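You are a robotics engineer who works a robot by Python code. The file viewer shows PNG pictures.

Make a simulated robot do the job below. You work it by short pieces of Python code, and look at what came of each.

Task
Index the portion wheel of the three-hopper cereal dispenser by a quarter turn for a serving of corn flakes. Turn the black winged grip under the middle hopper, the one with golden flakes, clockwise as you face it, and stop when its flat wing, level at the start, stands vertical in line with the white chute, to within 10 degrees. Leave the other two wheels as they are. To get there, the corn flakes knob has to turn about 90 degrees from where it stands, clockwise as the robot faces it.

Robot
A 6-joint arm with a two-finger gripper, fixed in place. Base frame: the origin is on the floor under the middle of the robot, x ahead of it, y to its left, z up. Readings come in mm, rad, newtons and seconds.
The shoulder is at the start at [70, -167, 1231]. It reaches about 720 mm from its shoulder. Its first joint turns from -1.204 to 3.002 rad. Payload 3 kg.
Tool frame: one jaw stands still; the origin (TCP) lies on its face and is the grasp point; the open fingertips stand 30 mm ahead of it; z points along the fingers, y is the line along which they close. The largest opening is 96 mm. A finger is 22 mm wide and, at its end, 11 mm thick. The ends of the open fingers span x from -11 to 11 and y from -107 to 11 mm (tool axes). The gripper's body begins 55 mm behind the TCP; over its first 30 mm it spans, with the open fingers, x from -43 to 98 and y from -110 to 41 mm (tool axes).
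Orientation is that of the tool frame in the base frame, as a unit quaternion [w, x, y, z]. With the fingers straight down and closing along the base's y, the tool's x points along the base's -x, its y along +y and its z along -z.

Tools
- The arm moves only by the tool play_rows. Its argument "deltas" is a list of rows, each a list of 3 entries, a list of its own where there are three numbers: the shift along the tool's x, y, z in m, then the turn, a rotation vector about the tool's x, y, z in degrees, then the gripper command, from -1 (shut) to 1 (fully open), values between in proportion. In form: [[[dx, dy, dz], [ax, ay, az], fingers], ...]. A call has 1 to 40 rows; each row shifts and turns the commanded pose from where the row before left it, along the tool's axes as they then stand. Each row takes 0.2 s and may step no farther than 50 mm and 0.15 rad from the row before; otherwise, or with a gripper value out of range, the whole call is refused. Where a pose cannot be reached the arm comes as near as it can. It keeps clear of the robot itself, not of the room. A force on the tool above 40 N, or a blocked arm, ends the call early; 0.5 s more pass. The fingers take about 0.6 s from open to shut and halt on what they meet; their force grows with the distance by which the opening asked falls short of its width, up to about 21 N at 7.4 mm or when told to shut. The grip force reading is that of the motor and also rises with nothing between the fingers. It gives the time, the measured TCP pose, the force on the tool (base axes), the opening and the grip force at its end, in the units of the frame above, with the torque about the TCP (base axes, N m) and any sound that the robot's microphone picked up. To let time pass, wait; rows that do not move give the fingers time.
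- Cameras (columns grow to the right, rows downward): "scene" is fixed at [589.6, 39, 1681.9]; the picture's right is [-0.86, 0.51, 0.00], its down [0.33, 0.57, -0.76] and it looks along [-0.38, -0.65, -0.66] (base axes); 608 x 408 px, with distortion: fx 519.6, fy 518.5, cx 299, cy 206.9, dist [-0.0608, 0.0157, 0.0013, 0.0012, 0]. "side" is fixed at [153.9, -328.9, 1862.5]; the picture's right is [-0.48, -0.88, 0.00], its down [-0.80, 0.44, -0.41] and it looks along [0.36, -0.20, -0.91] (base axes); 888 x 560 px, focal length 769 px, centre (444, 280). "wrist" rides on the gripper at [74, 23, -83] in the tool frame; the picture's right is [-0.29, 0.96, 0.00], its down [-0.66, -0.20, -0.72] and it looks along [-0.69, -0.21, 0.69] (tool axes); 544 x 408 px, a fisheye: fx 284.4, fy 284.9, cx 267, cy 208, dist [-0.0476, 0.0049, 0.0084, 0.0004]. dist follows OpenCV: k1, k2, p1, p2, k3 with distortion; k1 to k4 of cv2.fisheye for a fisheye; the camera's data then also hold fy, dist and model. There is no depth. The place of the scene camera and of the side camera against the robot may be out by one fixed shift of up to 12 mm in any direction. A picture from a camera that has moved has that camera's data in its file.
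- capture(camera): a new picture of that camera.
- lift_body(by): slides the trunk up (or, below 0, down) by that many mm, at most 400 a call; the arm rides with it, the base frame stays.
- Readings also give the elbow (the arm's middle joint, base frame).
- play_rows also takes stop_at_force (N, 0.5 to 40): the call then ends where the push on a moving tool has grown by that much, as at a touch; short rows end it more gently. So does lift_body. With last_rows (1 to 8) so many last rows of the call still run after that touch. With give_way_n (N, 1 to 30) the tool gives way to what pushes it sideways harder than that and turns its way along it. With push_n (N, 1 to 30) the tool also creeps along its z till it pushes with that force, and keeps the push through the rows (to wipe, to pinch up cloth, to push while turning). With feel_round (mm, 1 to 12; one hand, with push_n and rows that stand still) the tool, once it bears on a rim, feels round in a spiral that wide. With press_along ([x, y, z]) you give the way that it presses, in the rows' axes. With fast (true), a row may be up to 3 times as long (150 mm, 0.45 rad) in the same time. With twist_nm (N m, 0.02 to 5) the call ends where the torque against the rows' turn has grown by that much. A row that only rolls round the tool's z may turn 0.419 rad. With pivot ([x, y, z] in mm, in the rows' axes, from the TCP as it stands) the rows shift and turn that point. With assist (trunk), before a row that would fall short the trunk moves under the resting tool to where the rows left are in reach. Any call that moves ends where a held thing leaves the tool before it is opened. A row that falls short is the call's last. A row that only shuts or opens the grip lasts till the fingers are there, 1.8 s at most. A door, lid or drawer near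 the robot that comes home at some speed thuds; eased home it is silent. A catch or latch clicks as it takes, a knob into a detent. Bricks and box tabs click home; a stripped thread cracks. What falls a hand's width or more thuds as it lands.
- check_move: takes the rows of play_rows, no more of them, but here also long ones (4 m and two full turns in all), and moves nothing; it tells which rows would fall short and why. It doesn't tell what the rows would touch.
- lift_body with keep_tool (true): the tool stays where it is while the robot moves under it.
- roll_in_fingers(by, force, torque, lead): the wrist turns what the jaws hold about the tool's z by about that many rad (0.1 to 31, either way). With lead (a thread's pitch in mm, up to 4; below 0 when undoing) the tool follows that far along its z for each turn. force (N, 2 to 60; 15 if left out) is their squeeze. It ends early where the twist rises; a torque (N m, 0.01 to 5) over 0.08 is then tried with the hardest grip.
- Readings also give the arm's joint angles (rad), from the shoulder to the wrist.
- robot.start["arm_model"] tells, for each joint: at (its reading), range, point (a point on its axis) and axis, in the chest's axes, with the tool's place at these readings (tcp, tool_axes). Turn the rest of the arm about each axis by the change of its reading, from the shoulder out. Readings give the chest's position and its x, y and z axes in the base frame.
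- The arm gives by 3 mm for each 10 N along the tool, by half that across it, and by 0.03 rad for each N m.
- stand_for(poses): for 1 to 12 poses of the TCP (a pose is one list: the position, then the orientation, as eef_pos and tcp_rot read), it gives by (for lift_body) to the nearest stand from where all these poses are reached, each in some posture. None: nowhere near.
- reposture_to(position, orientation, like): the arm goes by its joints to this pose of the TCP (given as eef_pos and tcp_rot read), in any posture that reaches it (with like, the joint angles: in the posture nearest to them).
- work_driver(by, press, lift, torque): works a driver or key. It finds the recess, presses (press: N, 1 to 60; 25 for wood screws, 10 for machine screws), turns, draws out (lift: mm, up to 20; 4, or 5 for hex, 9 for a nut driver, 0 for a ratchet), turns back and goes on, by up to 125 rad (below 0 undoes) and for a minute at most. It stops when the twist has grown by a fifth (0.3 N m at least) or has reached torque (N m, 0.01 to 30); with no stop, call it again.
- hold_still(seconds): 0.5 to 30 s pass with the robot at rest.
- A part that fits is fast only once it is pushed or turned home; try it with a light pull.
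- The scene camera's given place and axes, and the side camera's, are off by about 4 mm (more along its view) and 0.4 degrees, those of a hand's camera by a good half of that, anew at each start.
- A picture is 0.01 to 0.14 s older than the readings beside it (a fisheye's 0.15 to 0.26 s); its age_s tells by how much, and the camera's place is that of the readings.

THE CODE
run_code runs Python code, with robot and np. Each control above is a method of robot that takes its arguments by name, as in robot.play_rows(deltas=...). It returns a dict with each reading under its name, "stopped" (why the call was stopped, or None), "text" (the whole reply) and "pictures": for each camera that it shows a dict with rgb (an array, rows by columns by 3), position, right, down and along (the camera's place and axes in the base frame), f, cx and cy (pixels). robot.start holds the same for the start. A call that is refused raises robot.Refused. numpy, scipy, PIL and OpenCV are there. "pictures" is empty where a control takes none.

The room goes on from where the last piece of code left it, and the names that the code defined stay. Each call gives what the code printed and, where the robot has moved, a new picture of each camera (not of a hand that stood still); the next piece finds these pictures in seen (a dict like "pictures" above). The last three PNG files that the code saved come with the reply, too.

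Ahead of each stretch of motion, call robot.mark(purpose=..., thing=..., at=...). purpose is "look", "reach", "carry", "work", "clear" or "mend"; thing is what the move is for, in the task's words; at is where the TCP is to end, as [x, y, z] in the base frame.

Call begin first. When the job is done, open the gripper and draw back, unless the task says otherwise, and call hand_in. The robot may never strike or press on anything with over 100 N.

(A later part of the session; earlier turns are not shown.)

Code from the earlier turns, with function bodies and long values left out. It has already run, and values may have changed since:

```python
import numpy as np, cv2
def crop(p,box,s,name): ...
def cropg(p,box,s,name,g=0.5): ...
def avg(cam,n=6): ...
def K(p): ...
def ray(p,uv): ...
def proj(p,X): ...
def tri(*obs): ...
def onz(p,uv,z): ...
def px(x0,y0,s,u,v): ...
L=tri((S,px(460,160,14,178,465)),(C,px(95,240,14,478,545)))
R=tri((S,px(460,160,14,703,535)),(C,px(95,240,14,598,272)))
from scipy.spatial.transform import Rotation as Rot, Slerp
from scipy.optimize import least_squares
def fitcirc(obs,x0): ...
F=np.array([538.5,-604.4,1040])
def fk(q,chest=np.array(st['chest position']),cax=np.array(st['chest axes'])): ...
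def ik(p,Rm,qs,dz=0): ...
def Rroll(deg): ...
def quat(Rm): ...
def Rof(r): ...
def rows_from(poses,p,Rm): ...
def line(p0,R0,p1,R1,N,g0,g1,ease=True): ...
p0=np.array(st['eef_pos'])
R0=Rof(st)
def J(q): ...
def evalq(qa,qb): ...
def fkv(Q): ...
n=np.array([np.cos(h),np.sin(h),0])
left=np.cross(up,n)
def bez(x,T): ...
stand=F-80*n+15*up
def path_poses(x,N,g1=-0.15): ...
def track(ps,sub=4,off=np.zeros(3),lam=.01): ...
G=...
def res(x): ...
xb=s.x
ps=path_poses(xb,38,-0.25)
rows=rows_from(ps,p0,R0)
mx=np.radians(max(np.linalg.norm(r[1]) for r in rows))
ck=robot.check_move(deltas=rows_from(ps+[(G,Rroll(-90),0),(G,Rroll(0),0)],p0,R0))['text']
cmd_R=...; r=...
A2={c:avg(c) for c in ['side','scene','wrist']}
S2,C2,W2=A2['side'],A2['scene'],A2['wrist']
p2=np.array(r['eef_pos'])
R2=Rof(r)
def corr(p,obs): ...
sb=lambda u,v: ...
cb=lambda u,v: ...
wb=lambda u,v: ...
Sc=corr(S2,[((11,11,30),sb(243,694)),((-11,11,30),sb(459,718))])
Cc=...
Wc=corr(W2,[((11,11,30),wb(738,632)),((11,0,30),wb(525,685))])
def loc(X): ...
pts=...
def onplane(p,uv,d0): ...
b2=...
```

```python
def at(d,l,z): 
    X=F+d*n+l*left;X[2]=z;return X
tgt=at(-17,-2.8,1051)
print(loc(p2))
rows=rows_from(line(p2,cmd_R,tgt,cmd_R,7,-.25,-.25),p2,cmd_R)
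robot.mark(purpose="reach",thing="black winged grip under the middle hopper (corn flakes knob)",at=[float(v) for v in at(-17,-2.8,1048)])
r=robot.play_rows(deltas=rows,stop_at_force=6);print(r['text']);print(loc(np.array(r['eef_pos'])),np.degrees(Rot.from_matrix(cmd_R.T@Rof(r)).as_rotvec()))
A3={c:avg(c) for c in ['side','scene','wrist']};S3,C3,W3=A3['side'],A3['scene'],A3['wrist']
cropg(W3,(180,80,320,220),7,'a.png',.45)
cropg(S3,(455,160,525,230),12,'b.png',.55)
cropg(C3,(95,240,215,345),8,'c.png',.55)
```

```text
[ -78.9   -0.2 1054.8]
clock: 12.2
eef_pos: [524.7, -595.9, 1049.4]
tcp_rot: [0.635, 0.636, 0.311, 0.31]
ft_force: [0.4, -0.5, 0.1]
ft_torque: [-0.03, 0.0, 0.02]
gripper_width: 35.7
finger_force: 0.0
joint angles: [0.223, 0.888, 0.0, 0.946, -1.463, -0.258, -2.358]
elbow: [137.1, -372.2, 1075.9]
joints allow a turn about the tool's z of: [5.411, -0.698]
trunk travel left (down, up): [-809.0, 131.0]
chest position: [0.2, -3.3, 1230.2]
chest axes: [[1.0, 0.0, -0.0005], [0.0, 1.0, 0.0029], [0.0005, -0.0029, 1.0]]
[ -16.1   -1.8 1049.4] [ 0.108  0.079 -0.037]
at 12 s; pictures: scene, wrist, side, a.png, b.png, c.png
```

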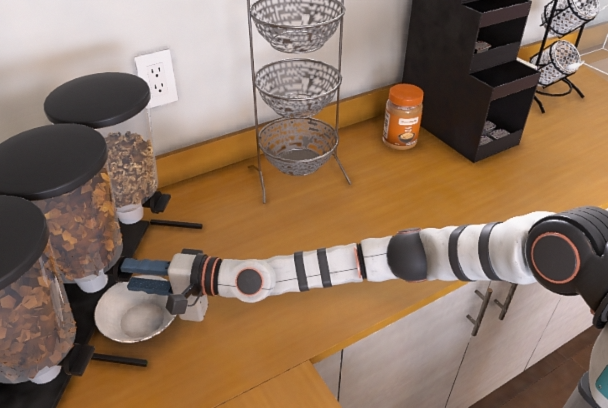

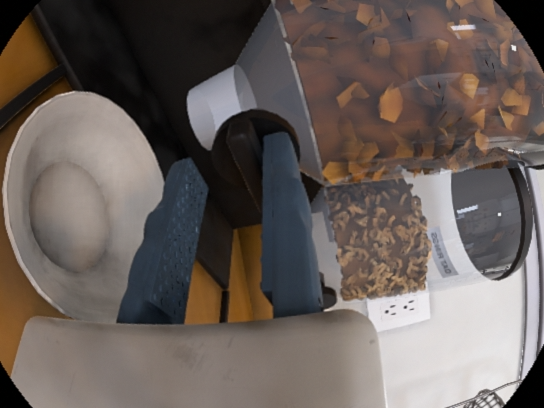

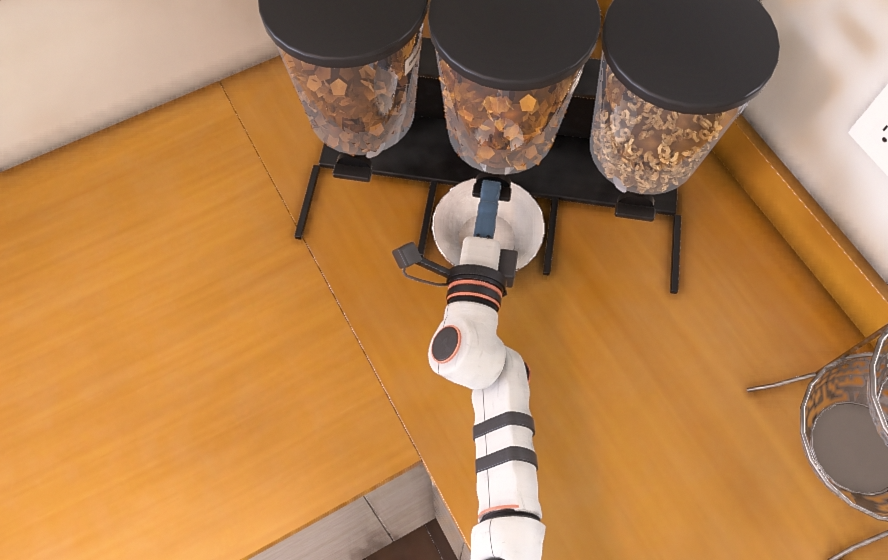

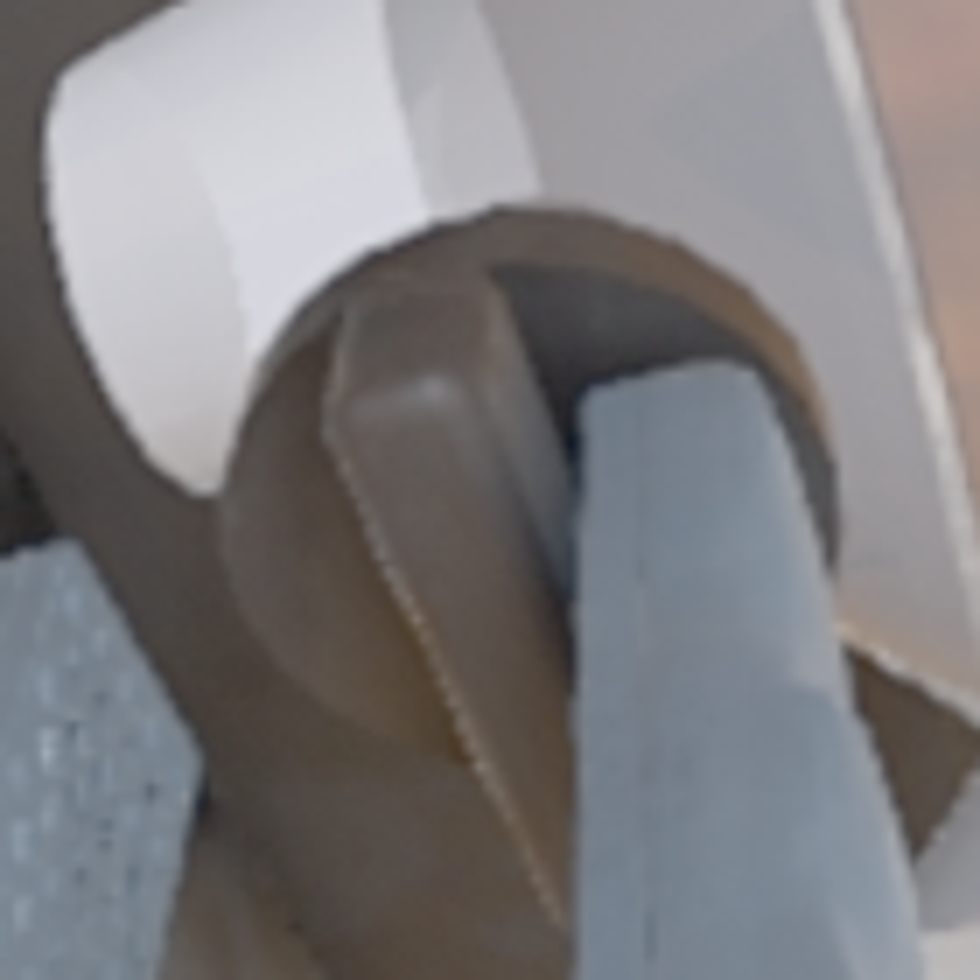

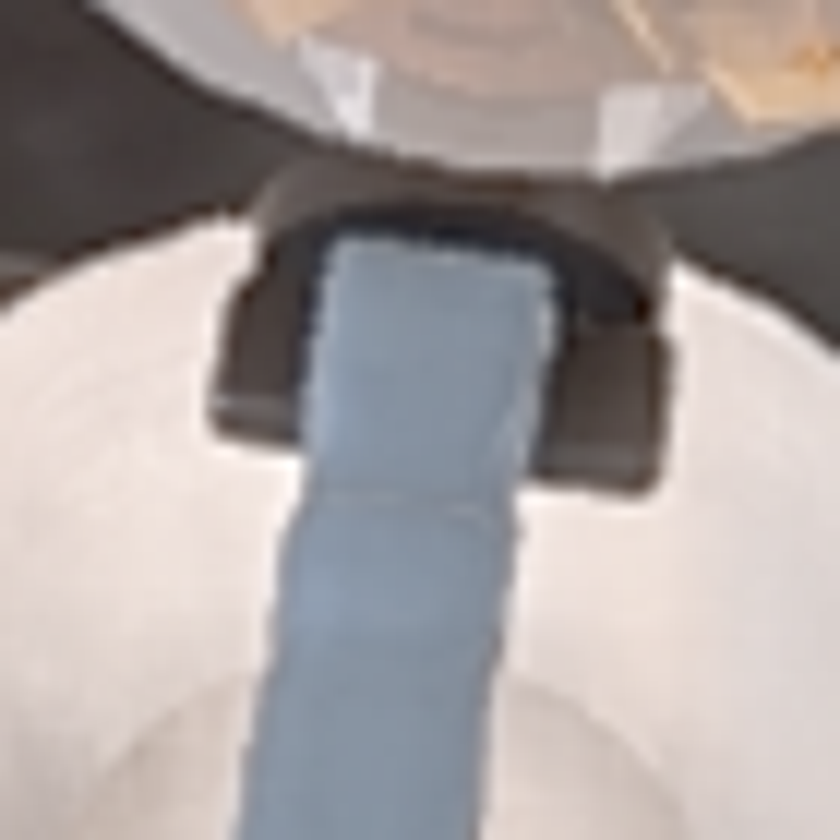

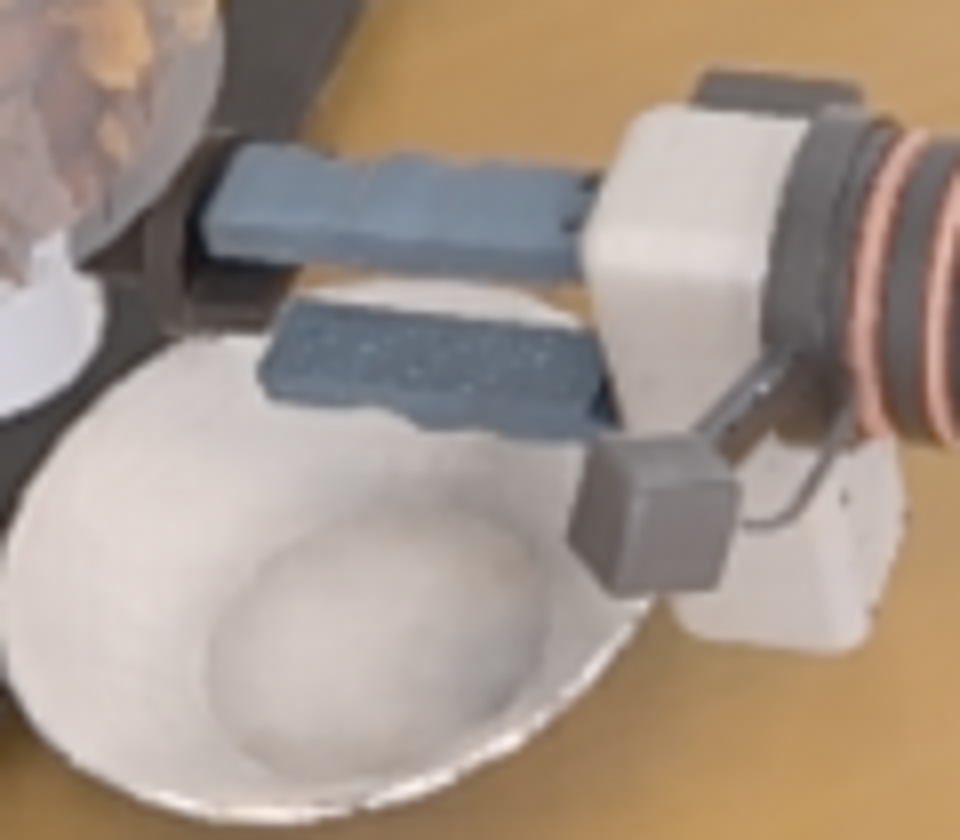

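```python
wsh=R2.T@(Wc['position']-W2['position'])
W3c=dict(W3);W3c['position']=W3['position']+Rof(r)@wsh
print([loc(onplane(W3c,px(180,80,7,*a),1)) for a in [(335,445),(420,625),(550,905),(492,440),(560,600)]],[loc(onplane(W3c,px(180,80,7,*a),16.5)) for a in [(505,300),(560,440)]])
robot.mark(purpose="reach",thing="black winged grip under the middle hopper (corn flakes knob)",at=[float(v) for v in at(-16.1,-3,1048)])
r=robot.play_rows(deltas=[[[-.0006,-.0008,0],[0,0,0],-.55],[[-.0006,-.0008,0],[0,0,0],-.8],[[0,0,0],[0,0,0],-1],[[0,0,0],[0,0,0],-1]]);print(r['text']);print(loc(np.array(r['eef_pos'])),np.degrees(Rot.from_matrix(cmd_R.T@Rof(r)).as_rotvec()))
```

```text
[array([   1. ,   17.8, 1037.6]), array([   1. ,    3.2, 1037.6]), array([   1. ,  -23.9, 1037.4]), array([   1. ,   15.2, 1046.7]), array([   1. ,    2.4, 1046.8])] [array([  16.5,   16.2, 1047.1]), array([  16.5,    4.5, 1047.1])]
clock: 14.0
eef_pos: [523.6, -595.6, 1047.3]
tcp_rot: [0.634, 0.636, 0.31, 0.311]
ft_force: [-1.2, 2.6, -0.6]
mean force: [-1.42, 1.88, -0.09]
ft_torque: [0.11, 0.04, -0.26]
gripper_width: 9.5
finger_force: 21.0
joint angles: [0.213, 0.892, 0.0, 0.949, -1.473, -0.262, -2.337]
elbow: [131.0, -369.9, 1076.0]
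joints allow a turn about the tool's z of: [5.236, -0.698]
trunk travel left (down, up): [-809.0, 131.0]
chest position: [2.1, -4.6, 1231.9]
chest axes: [[1.0, 0.0, -0.0012], [0.0, 1.0, 0.0035], [0.0012, -0.0035, 1.0]]
[ -17.2   -2.2 1047.3] [0.11  0.115 0.144]
at 14 s; pictures: scene, wrist, side
```

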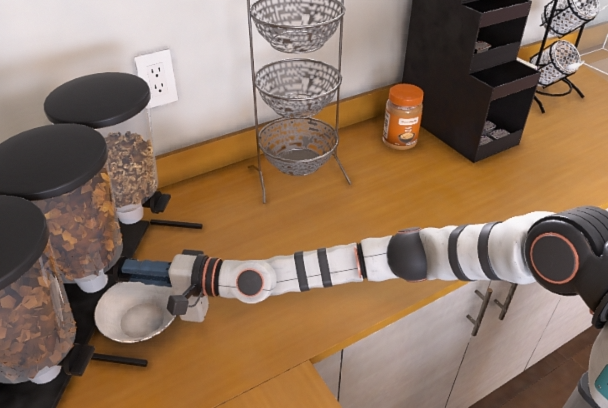

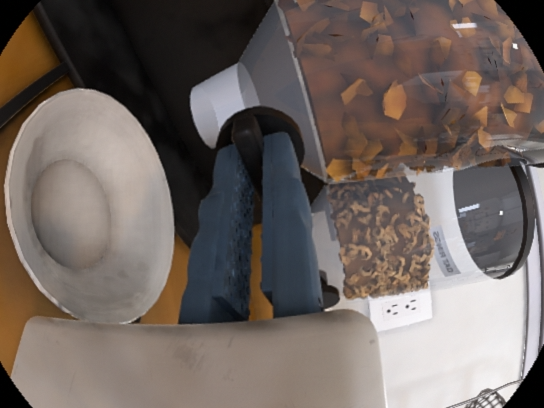

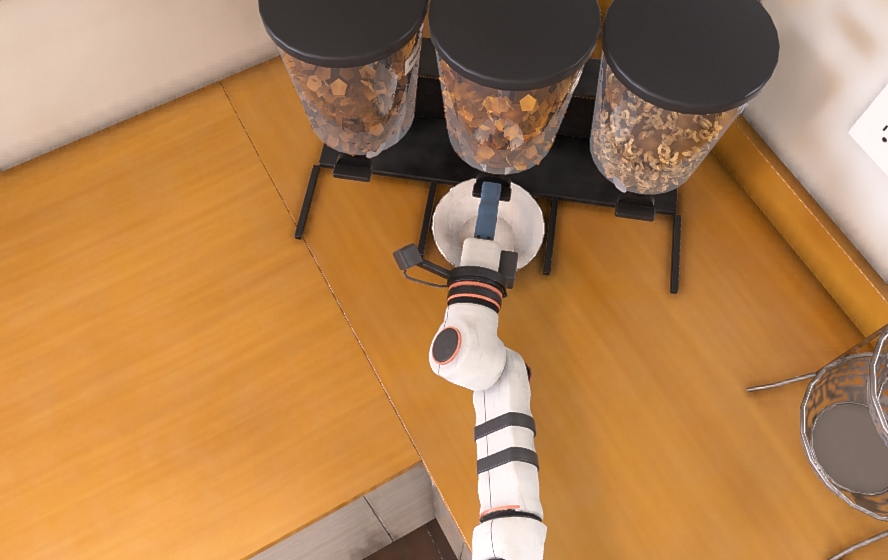

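```python
steps=[3,6,8,9,9.5,9.5,9.5,9.5,9,8,6,3];print(sum(steps))
robot.mark(purpose="work",thing="black winged grip under the middle hopper (corn flakes knob)",at=[float(v) for v in at(-17,-7.3,1042.8)])
r=robot.play_rows(deltas=[[[0,0,0],[0,0,a],-1] for a in steps],pivot=[-.3,-4.75,0],twist_nm=1.0);print(r['text']);print(r['stopped'],loc(np.array(r['eef_pos'])),np.degrees(Rot.from_matrix(cmd_R.T@Rof(r)).as_rotvec()))
A4={c:avg(c,4) for c in ['side','scene','wrist']};S4,C4,W4=A4['side'],A4['scene'],A4['wrist']
cropg(W4,(180,80,320,220),6,'a.png',.45)
cropg(S4,(455,160,525,230),10,'b.png',.55)
cropg(C4,(95,230,215,345),7,'c.png',.55)
```

```text
90.0
clock: 16.8
eef_pos: [518.9, -599.0, 1043.0]
tcp_rot: [0.229, 0.67, -0.231, 0.667]
ft_force: [-2.6, 2.4, -2.2]
ft_torque: [-0.01, 0.03, -0.04]
gripper_width: 9.7
finger_force: 20.3
joint angles: [0.206, 0.906, 0.0, 0.93, -1.536, -0.253, -0.686]
elbow: [131.6, -374.0, 1079.0]
joints allow a turn about the tool's z of: [3.665, -2.269]
trunk travel left (down, up): [-809.0, 131.0]
chest position: [1.9, -4.6, 1231.9]
chest axes: [[1.0, 0.0, -0.001], [0.0, 1.0, 0.0034], [0.001, -0.0034, 1.0]]
None [ -18.8   -7.8 1043. ] [ 0.244 -0.2   90.074]
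at 17 s; pictures: scene, wrist, side, a.png, b.png, c.png
```

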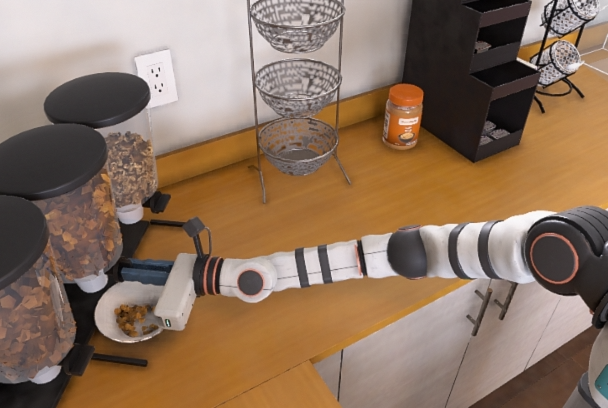

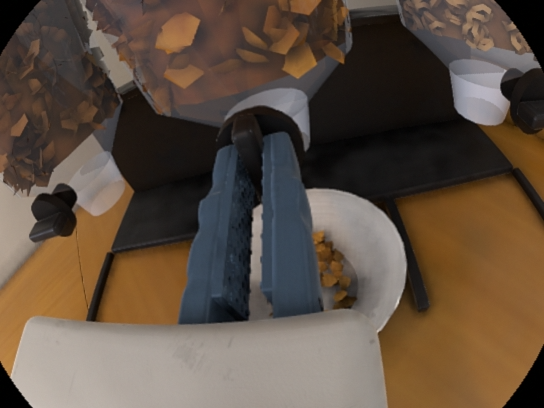

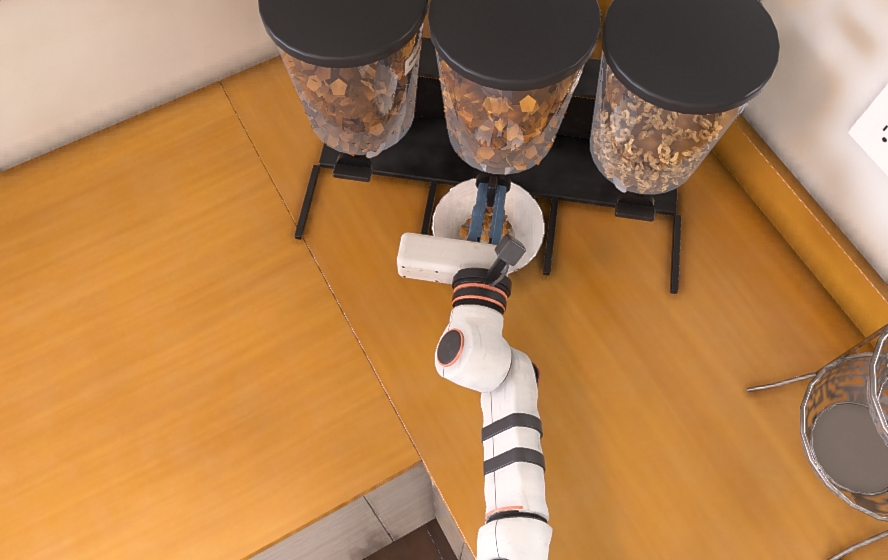

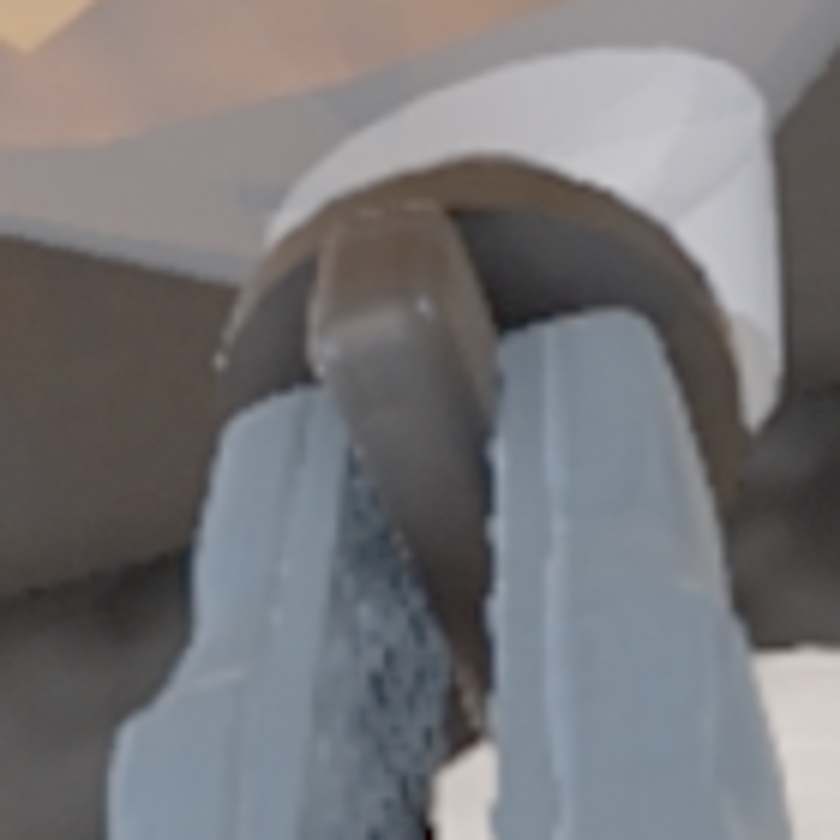

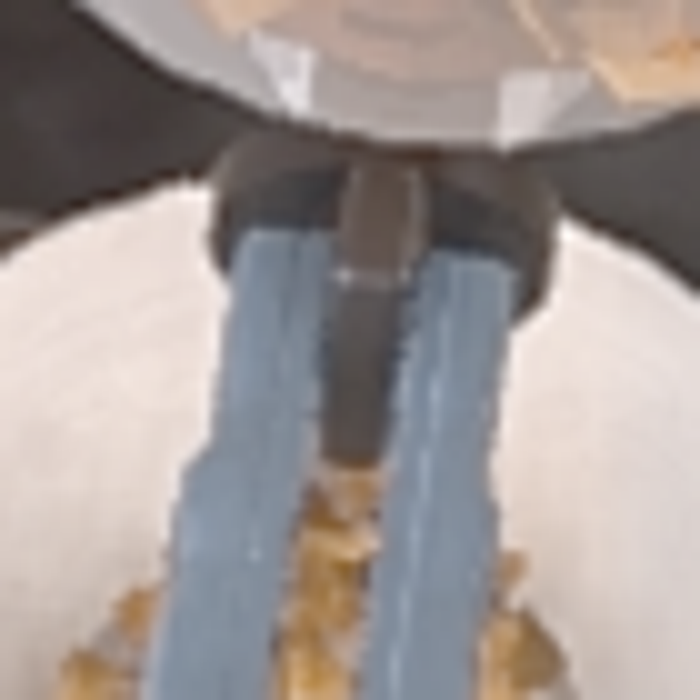

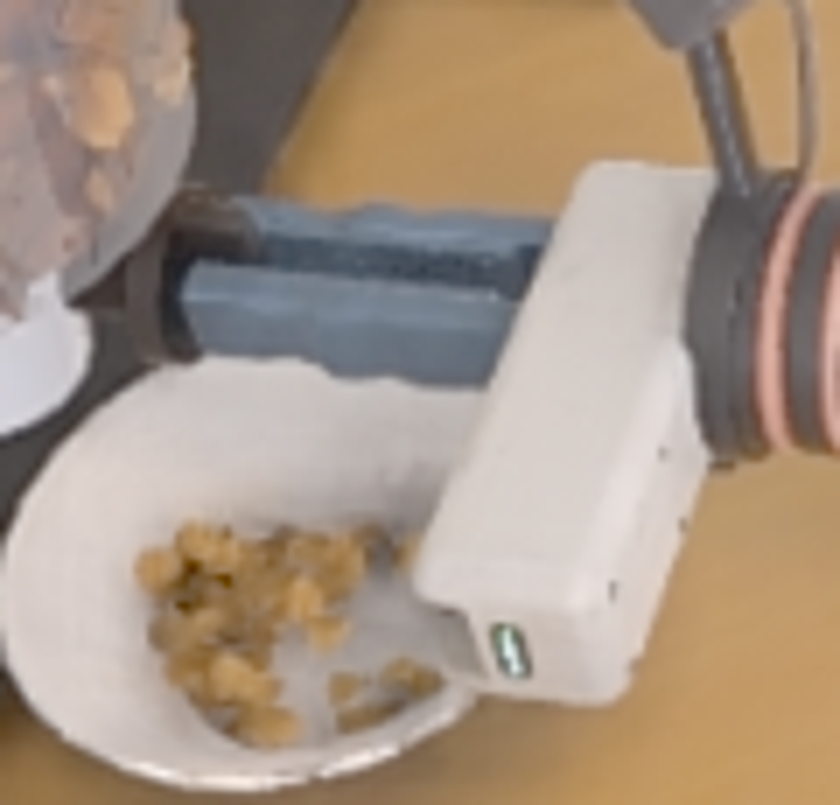

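```python
Z=[0,0,0]
rows=[[Z,Z,-.45],[[0,.003,-.002],Z,-.3],[[0,.001,-.010],Z,0],[[0,0,-.018],Z,.4],[[0,0,-.022],Z,.8],[[0,0,-.02],Z,1],[[0,0,-.012],Z,1],[[0,0,-.004],Z,1]]
ck=robot.check_move(deltas=rows)['text'];print(ck)
if 'every row' in ck:
    end=np.array(r['eef_pos'])+Rof(r)@(1000*np.sum([x[0] for x in rows],0))
    robot.mark(purpose="clear",thing="black winged grip under the middle hopper (corn flakes knob)",at=[float(v) for v in end])
    r=robot.play_rows(deltas=rows);print(r['text']);print(loc(np.array(r['eef_pos'])))
    A5={c:avg(c,5) for c in ['side','scene','wrist']};S5,C5,W5=A5['side'],A5['scene'],A5['wrist']
    cropg(W5,(205,40,305,145),9,'a.png',.45)
    cropg(S5,(320,135,680,295),4,'b.png',.55)
```

```text
every row is in reach
clock: 20.7
eef_pos: [447.5, -548.8, 1045.7]
tcp_rot: [0.23, 0.669, -0.233, 0.667]
ft_force: [-0.4, -0.9, -0.1]
ft_torque: [0.0, -0.01, 0.01]
gripper_width: 95.9
finger_force: 0.1
joint angles: [-0.51, 1.255, 0.0, 1.503, -0.923, -0.771, -0.761]
elbow: [57.3, -415.6, 1147.4]
joints allow a turn about the tool's z of: [3.665, -2.443]
trunk travel left (down, up): [-809.0, 131.0]
chest position: [-0.3, -3.5, 1230.7]
chest axes: [[1.0, 0.0, -0.0001], [0.0, 1.0, 0.0029], [0.0001, -0.0029, 1.0]]
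[-105.9  -12.2 1045.7]
at 21 s; pictures: scene, wrist, side, a.png, b.png
```

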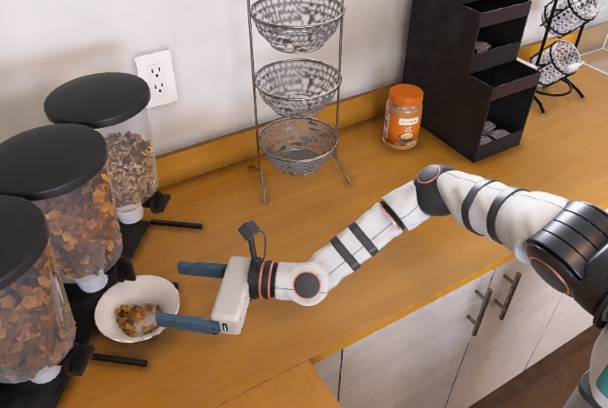

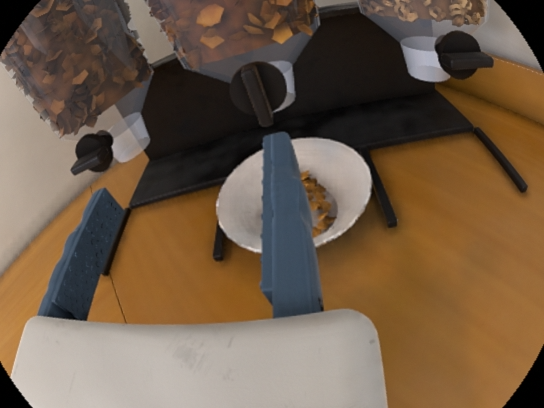

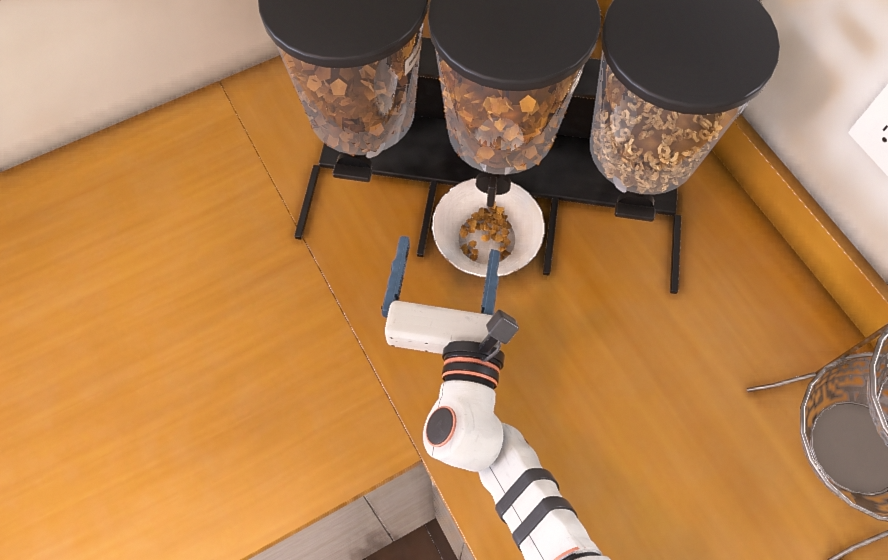

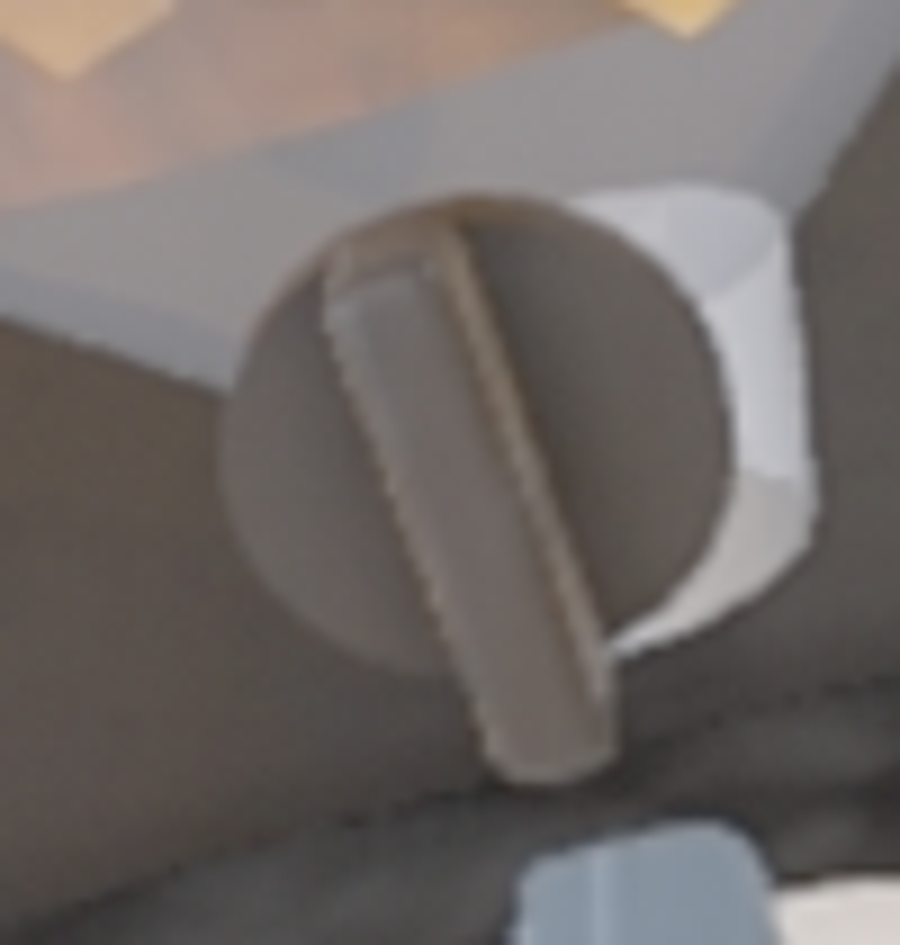

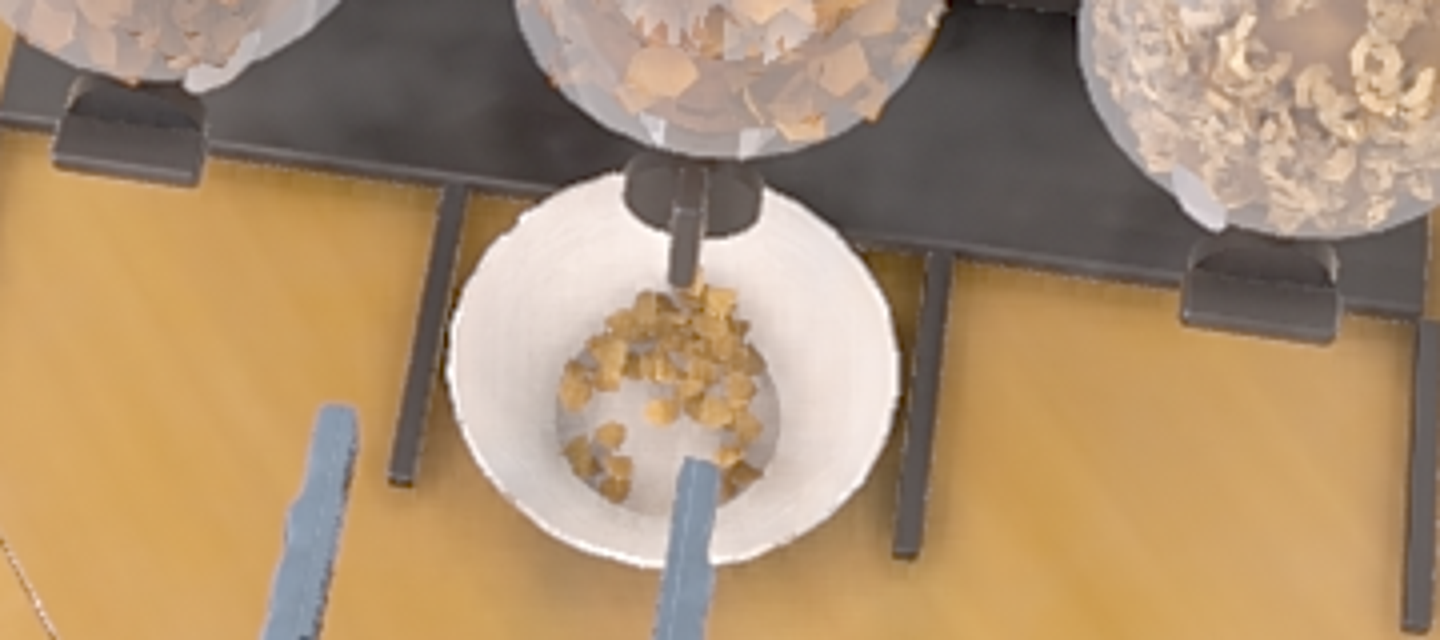

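```python
W5c=dict(W5);W5c['position']=W5['position']+Rof(r)@wsh
for cam,a,b in [(W5c,px(205,40,9,328,330),px(205,40,9,487,750)),(W5c,px(205,40,9,462,300),px(205,40,9,610,710)),(Sc,px(320,135,4,686,210),px(320,135,4,682,285))]:
    d=onplane(cam,a,1)-onplane(cam,b,1);print('deg from vertical (+ = past)',round(np.degrees(np.arctan2(-d@left,d[2])),1))
```

```text
deg from vertical (+ = past) 0.5
deg from vertical (+ = past) -0.1
deg from vertical (+ = past) -1.6
at 21 s; pictures: none, as the robot has not moved
```

Request:
hand_in()

```text
Handed in.
```

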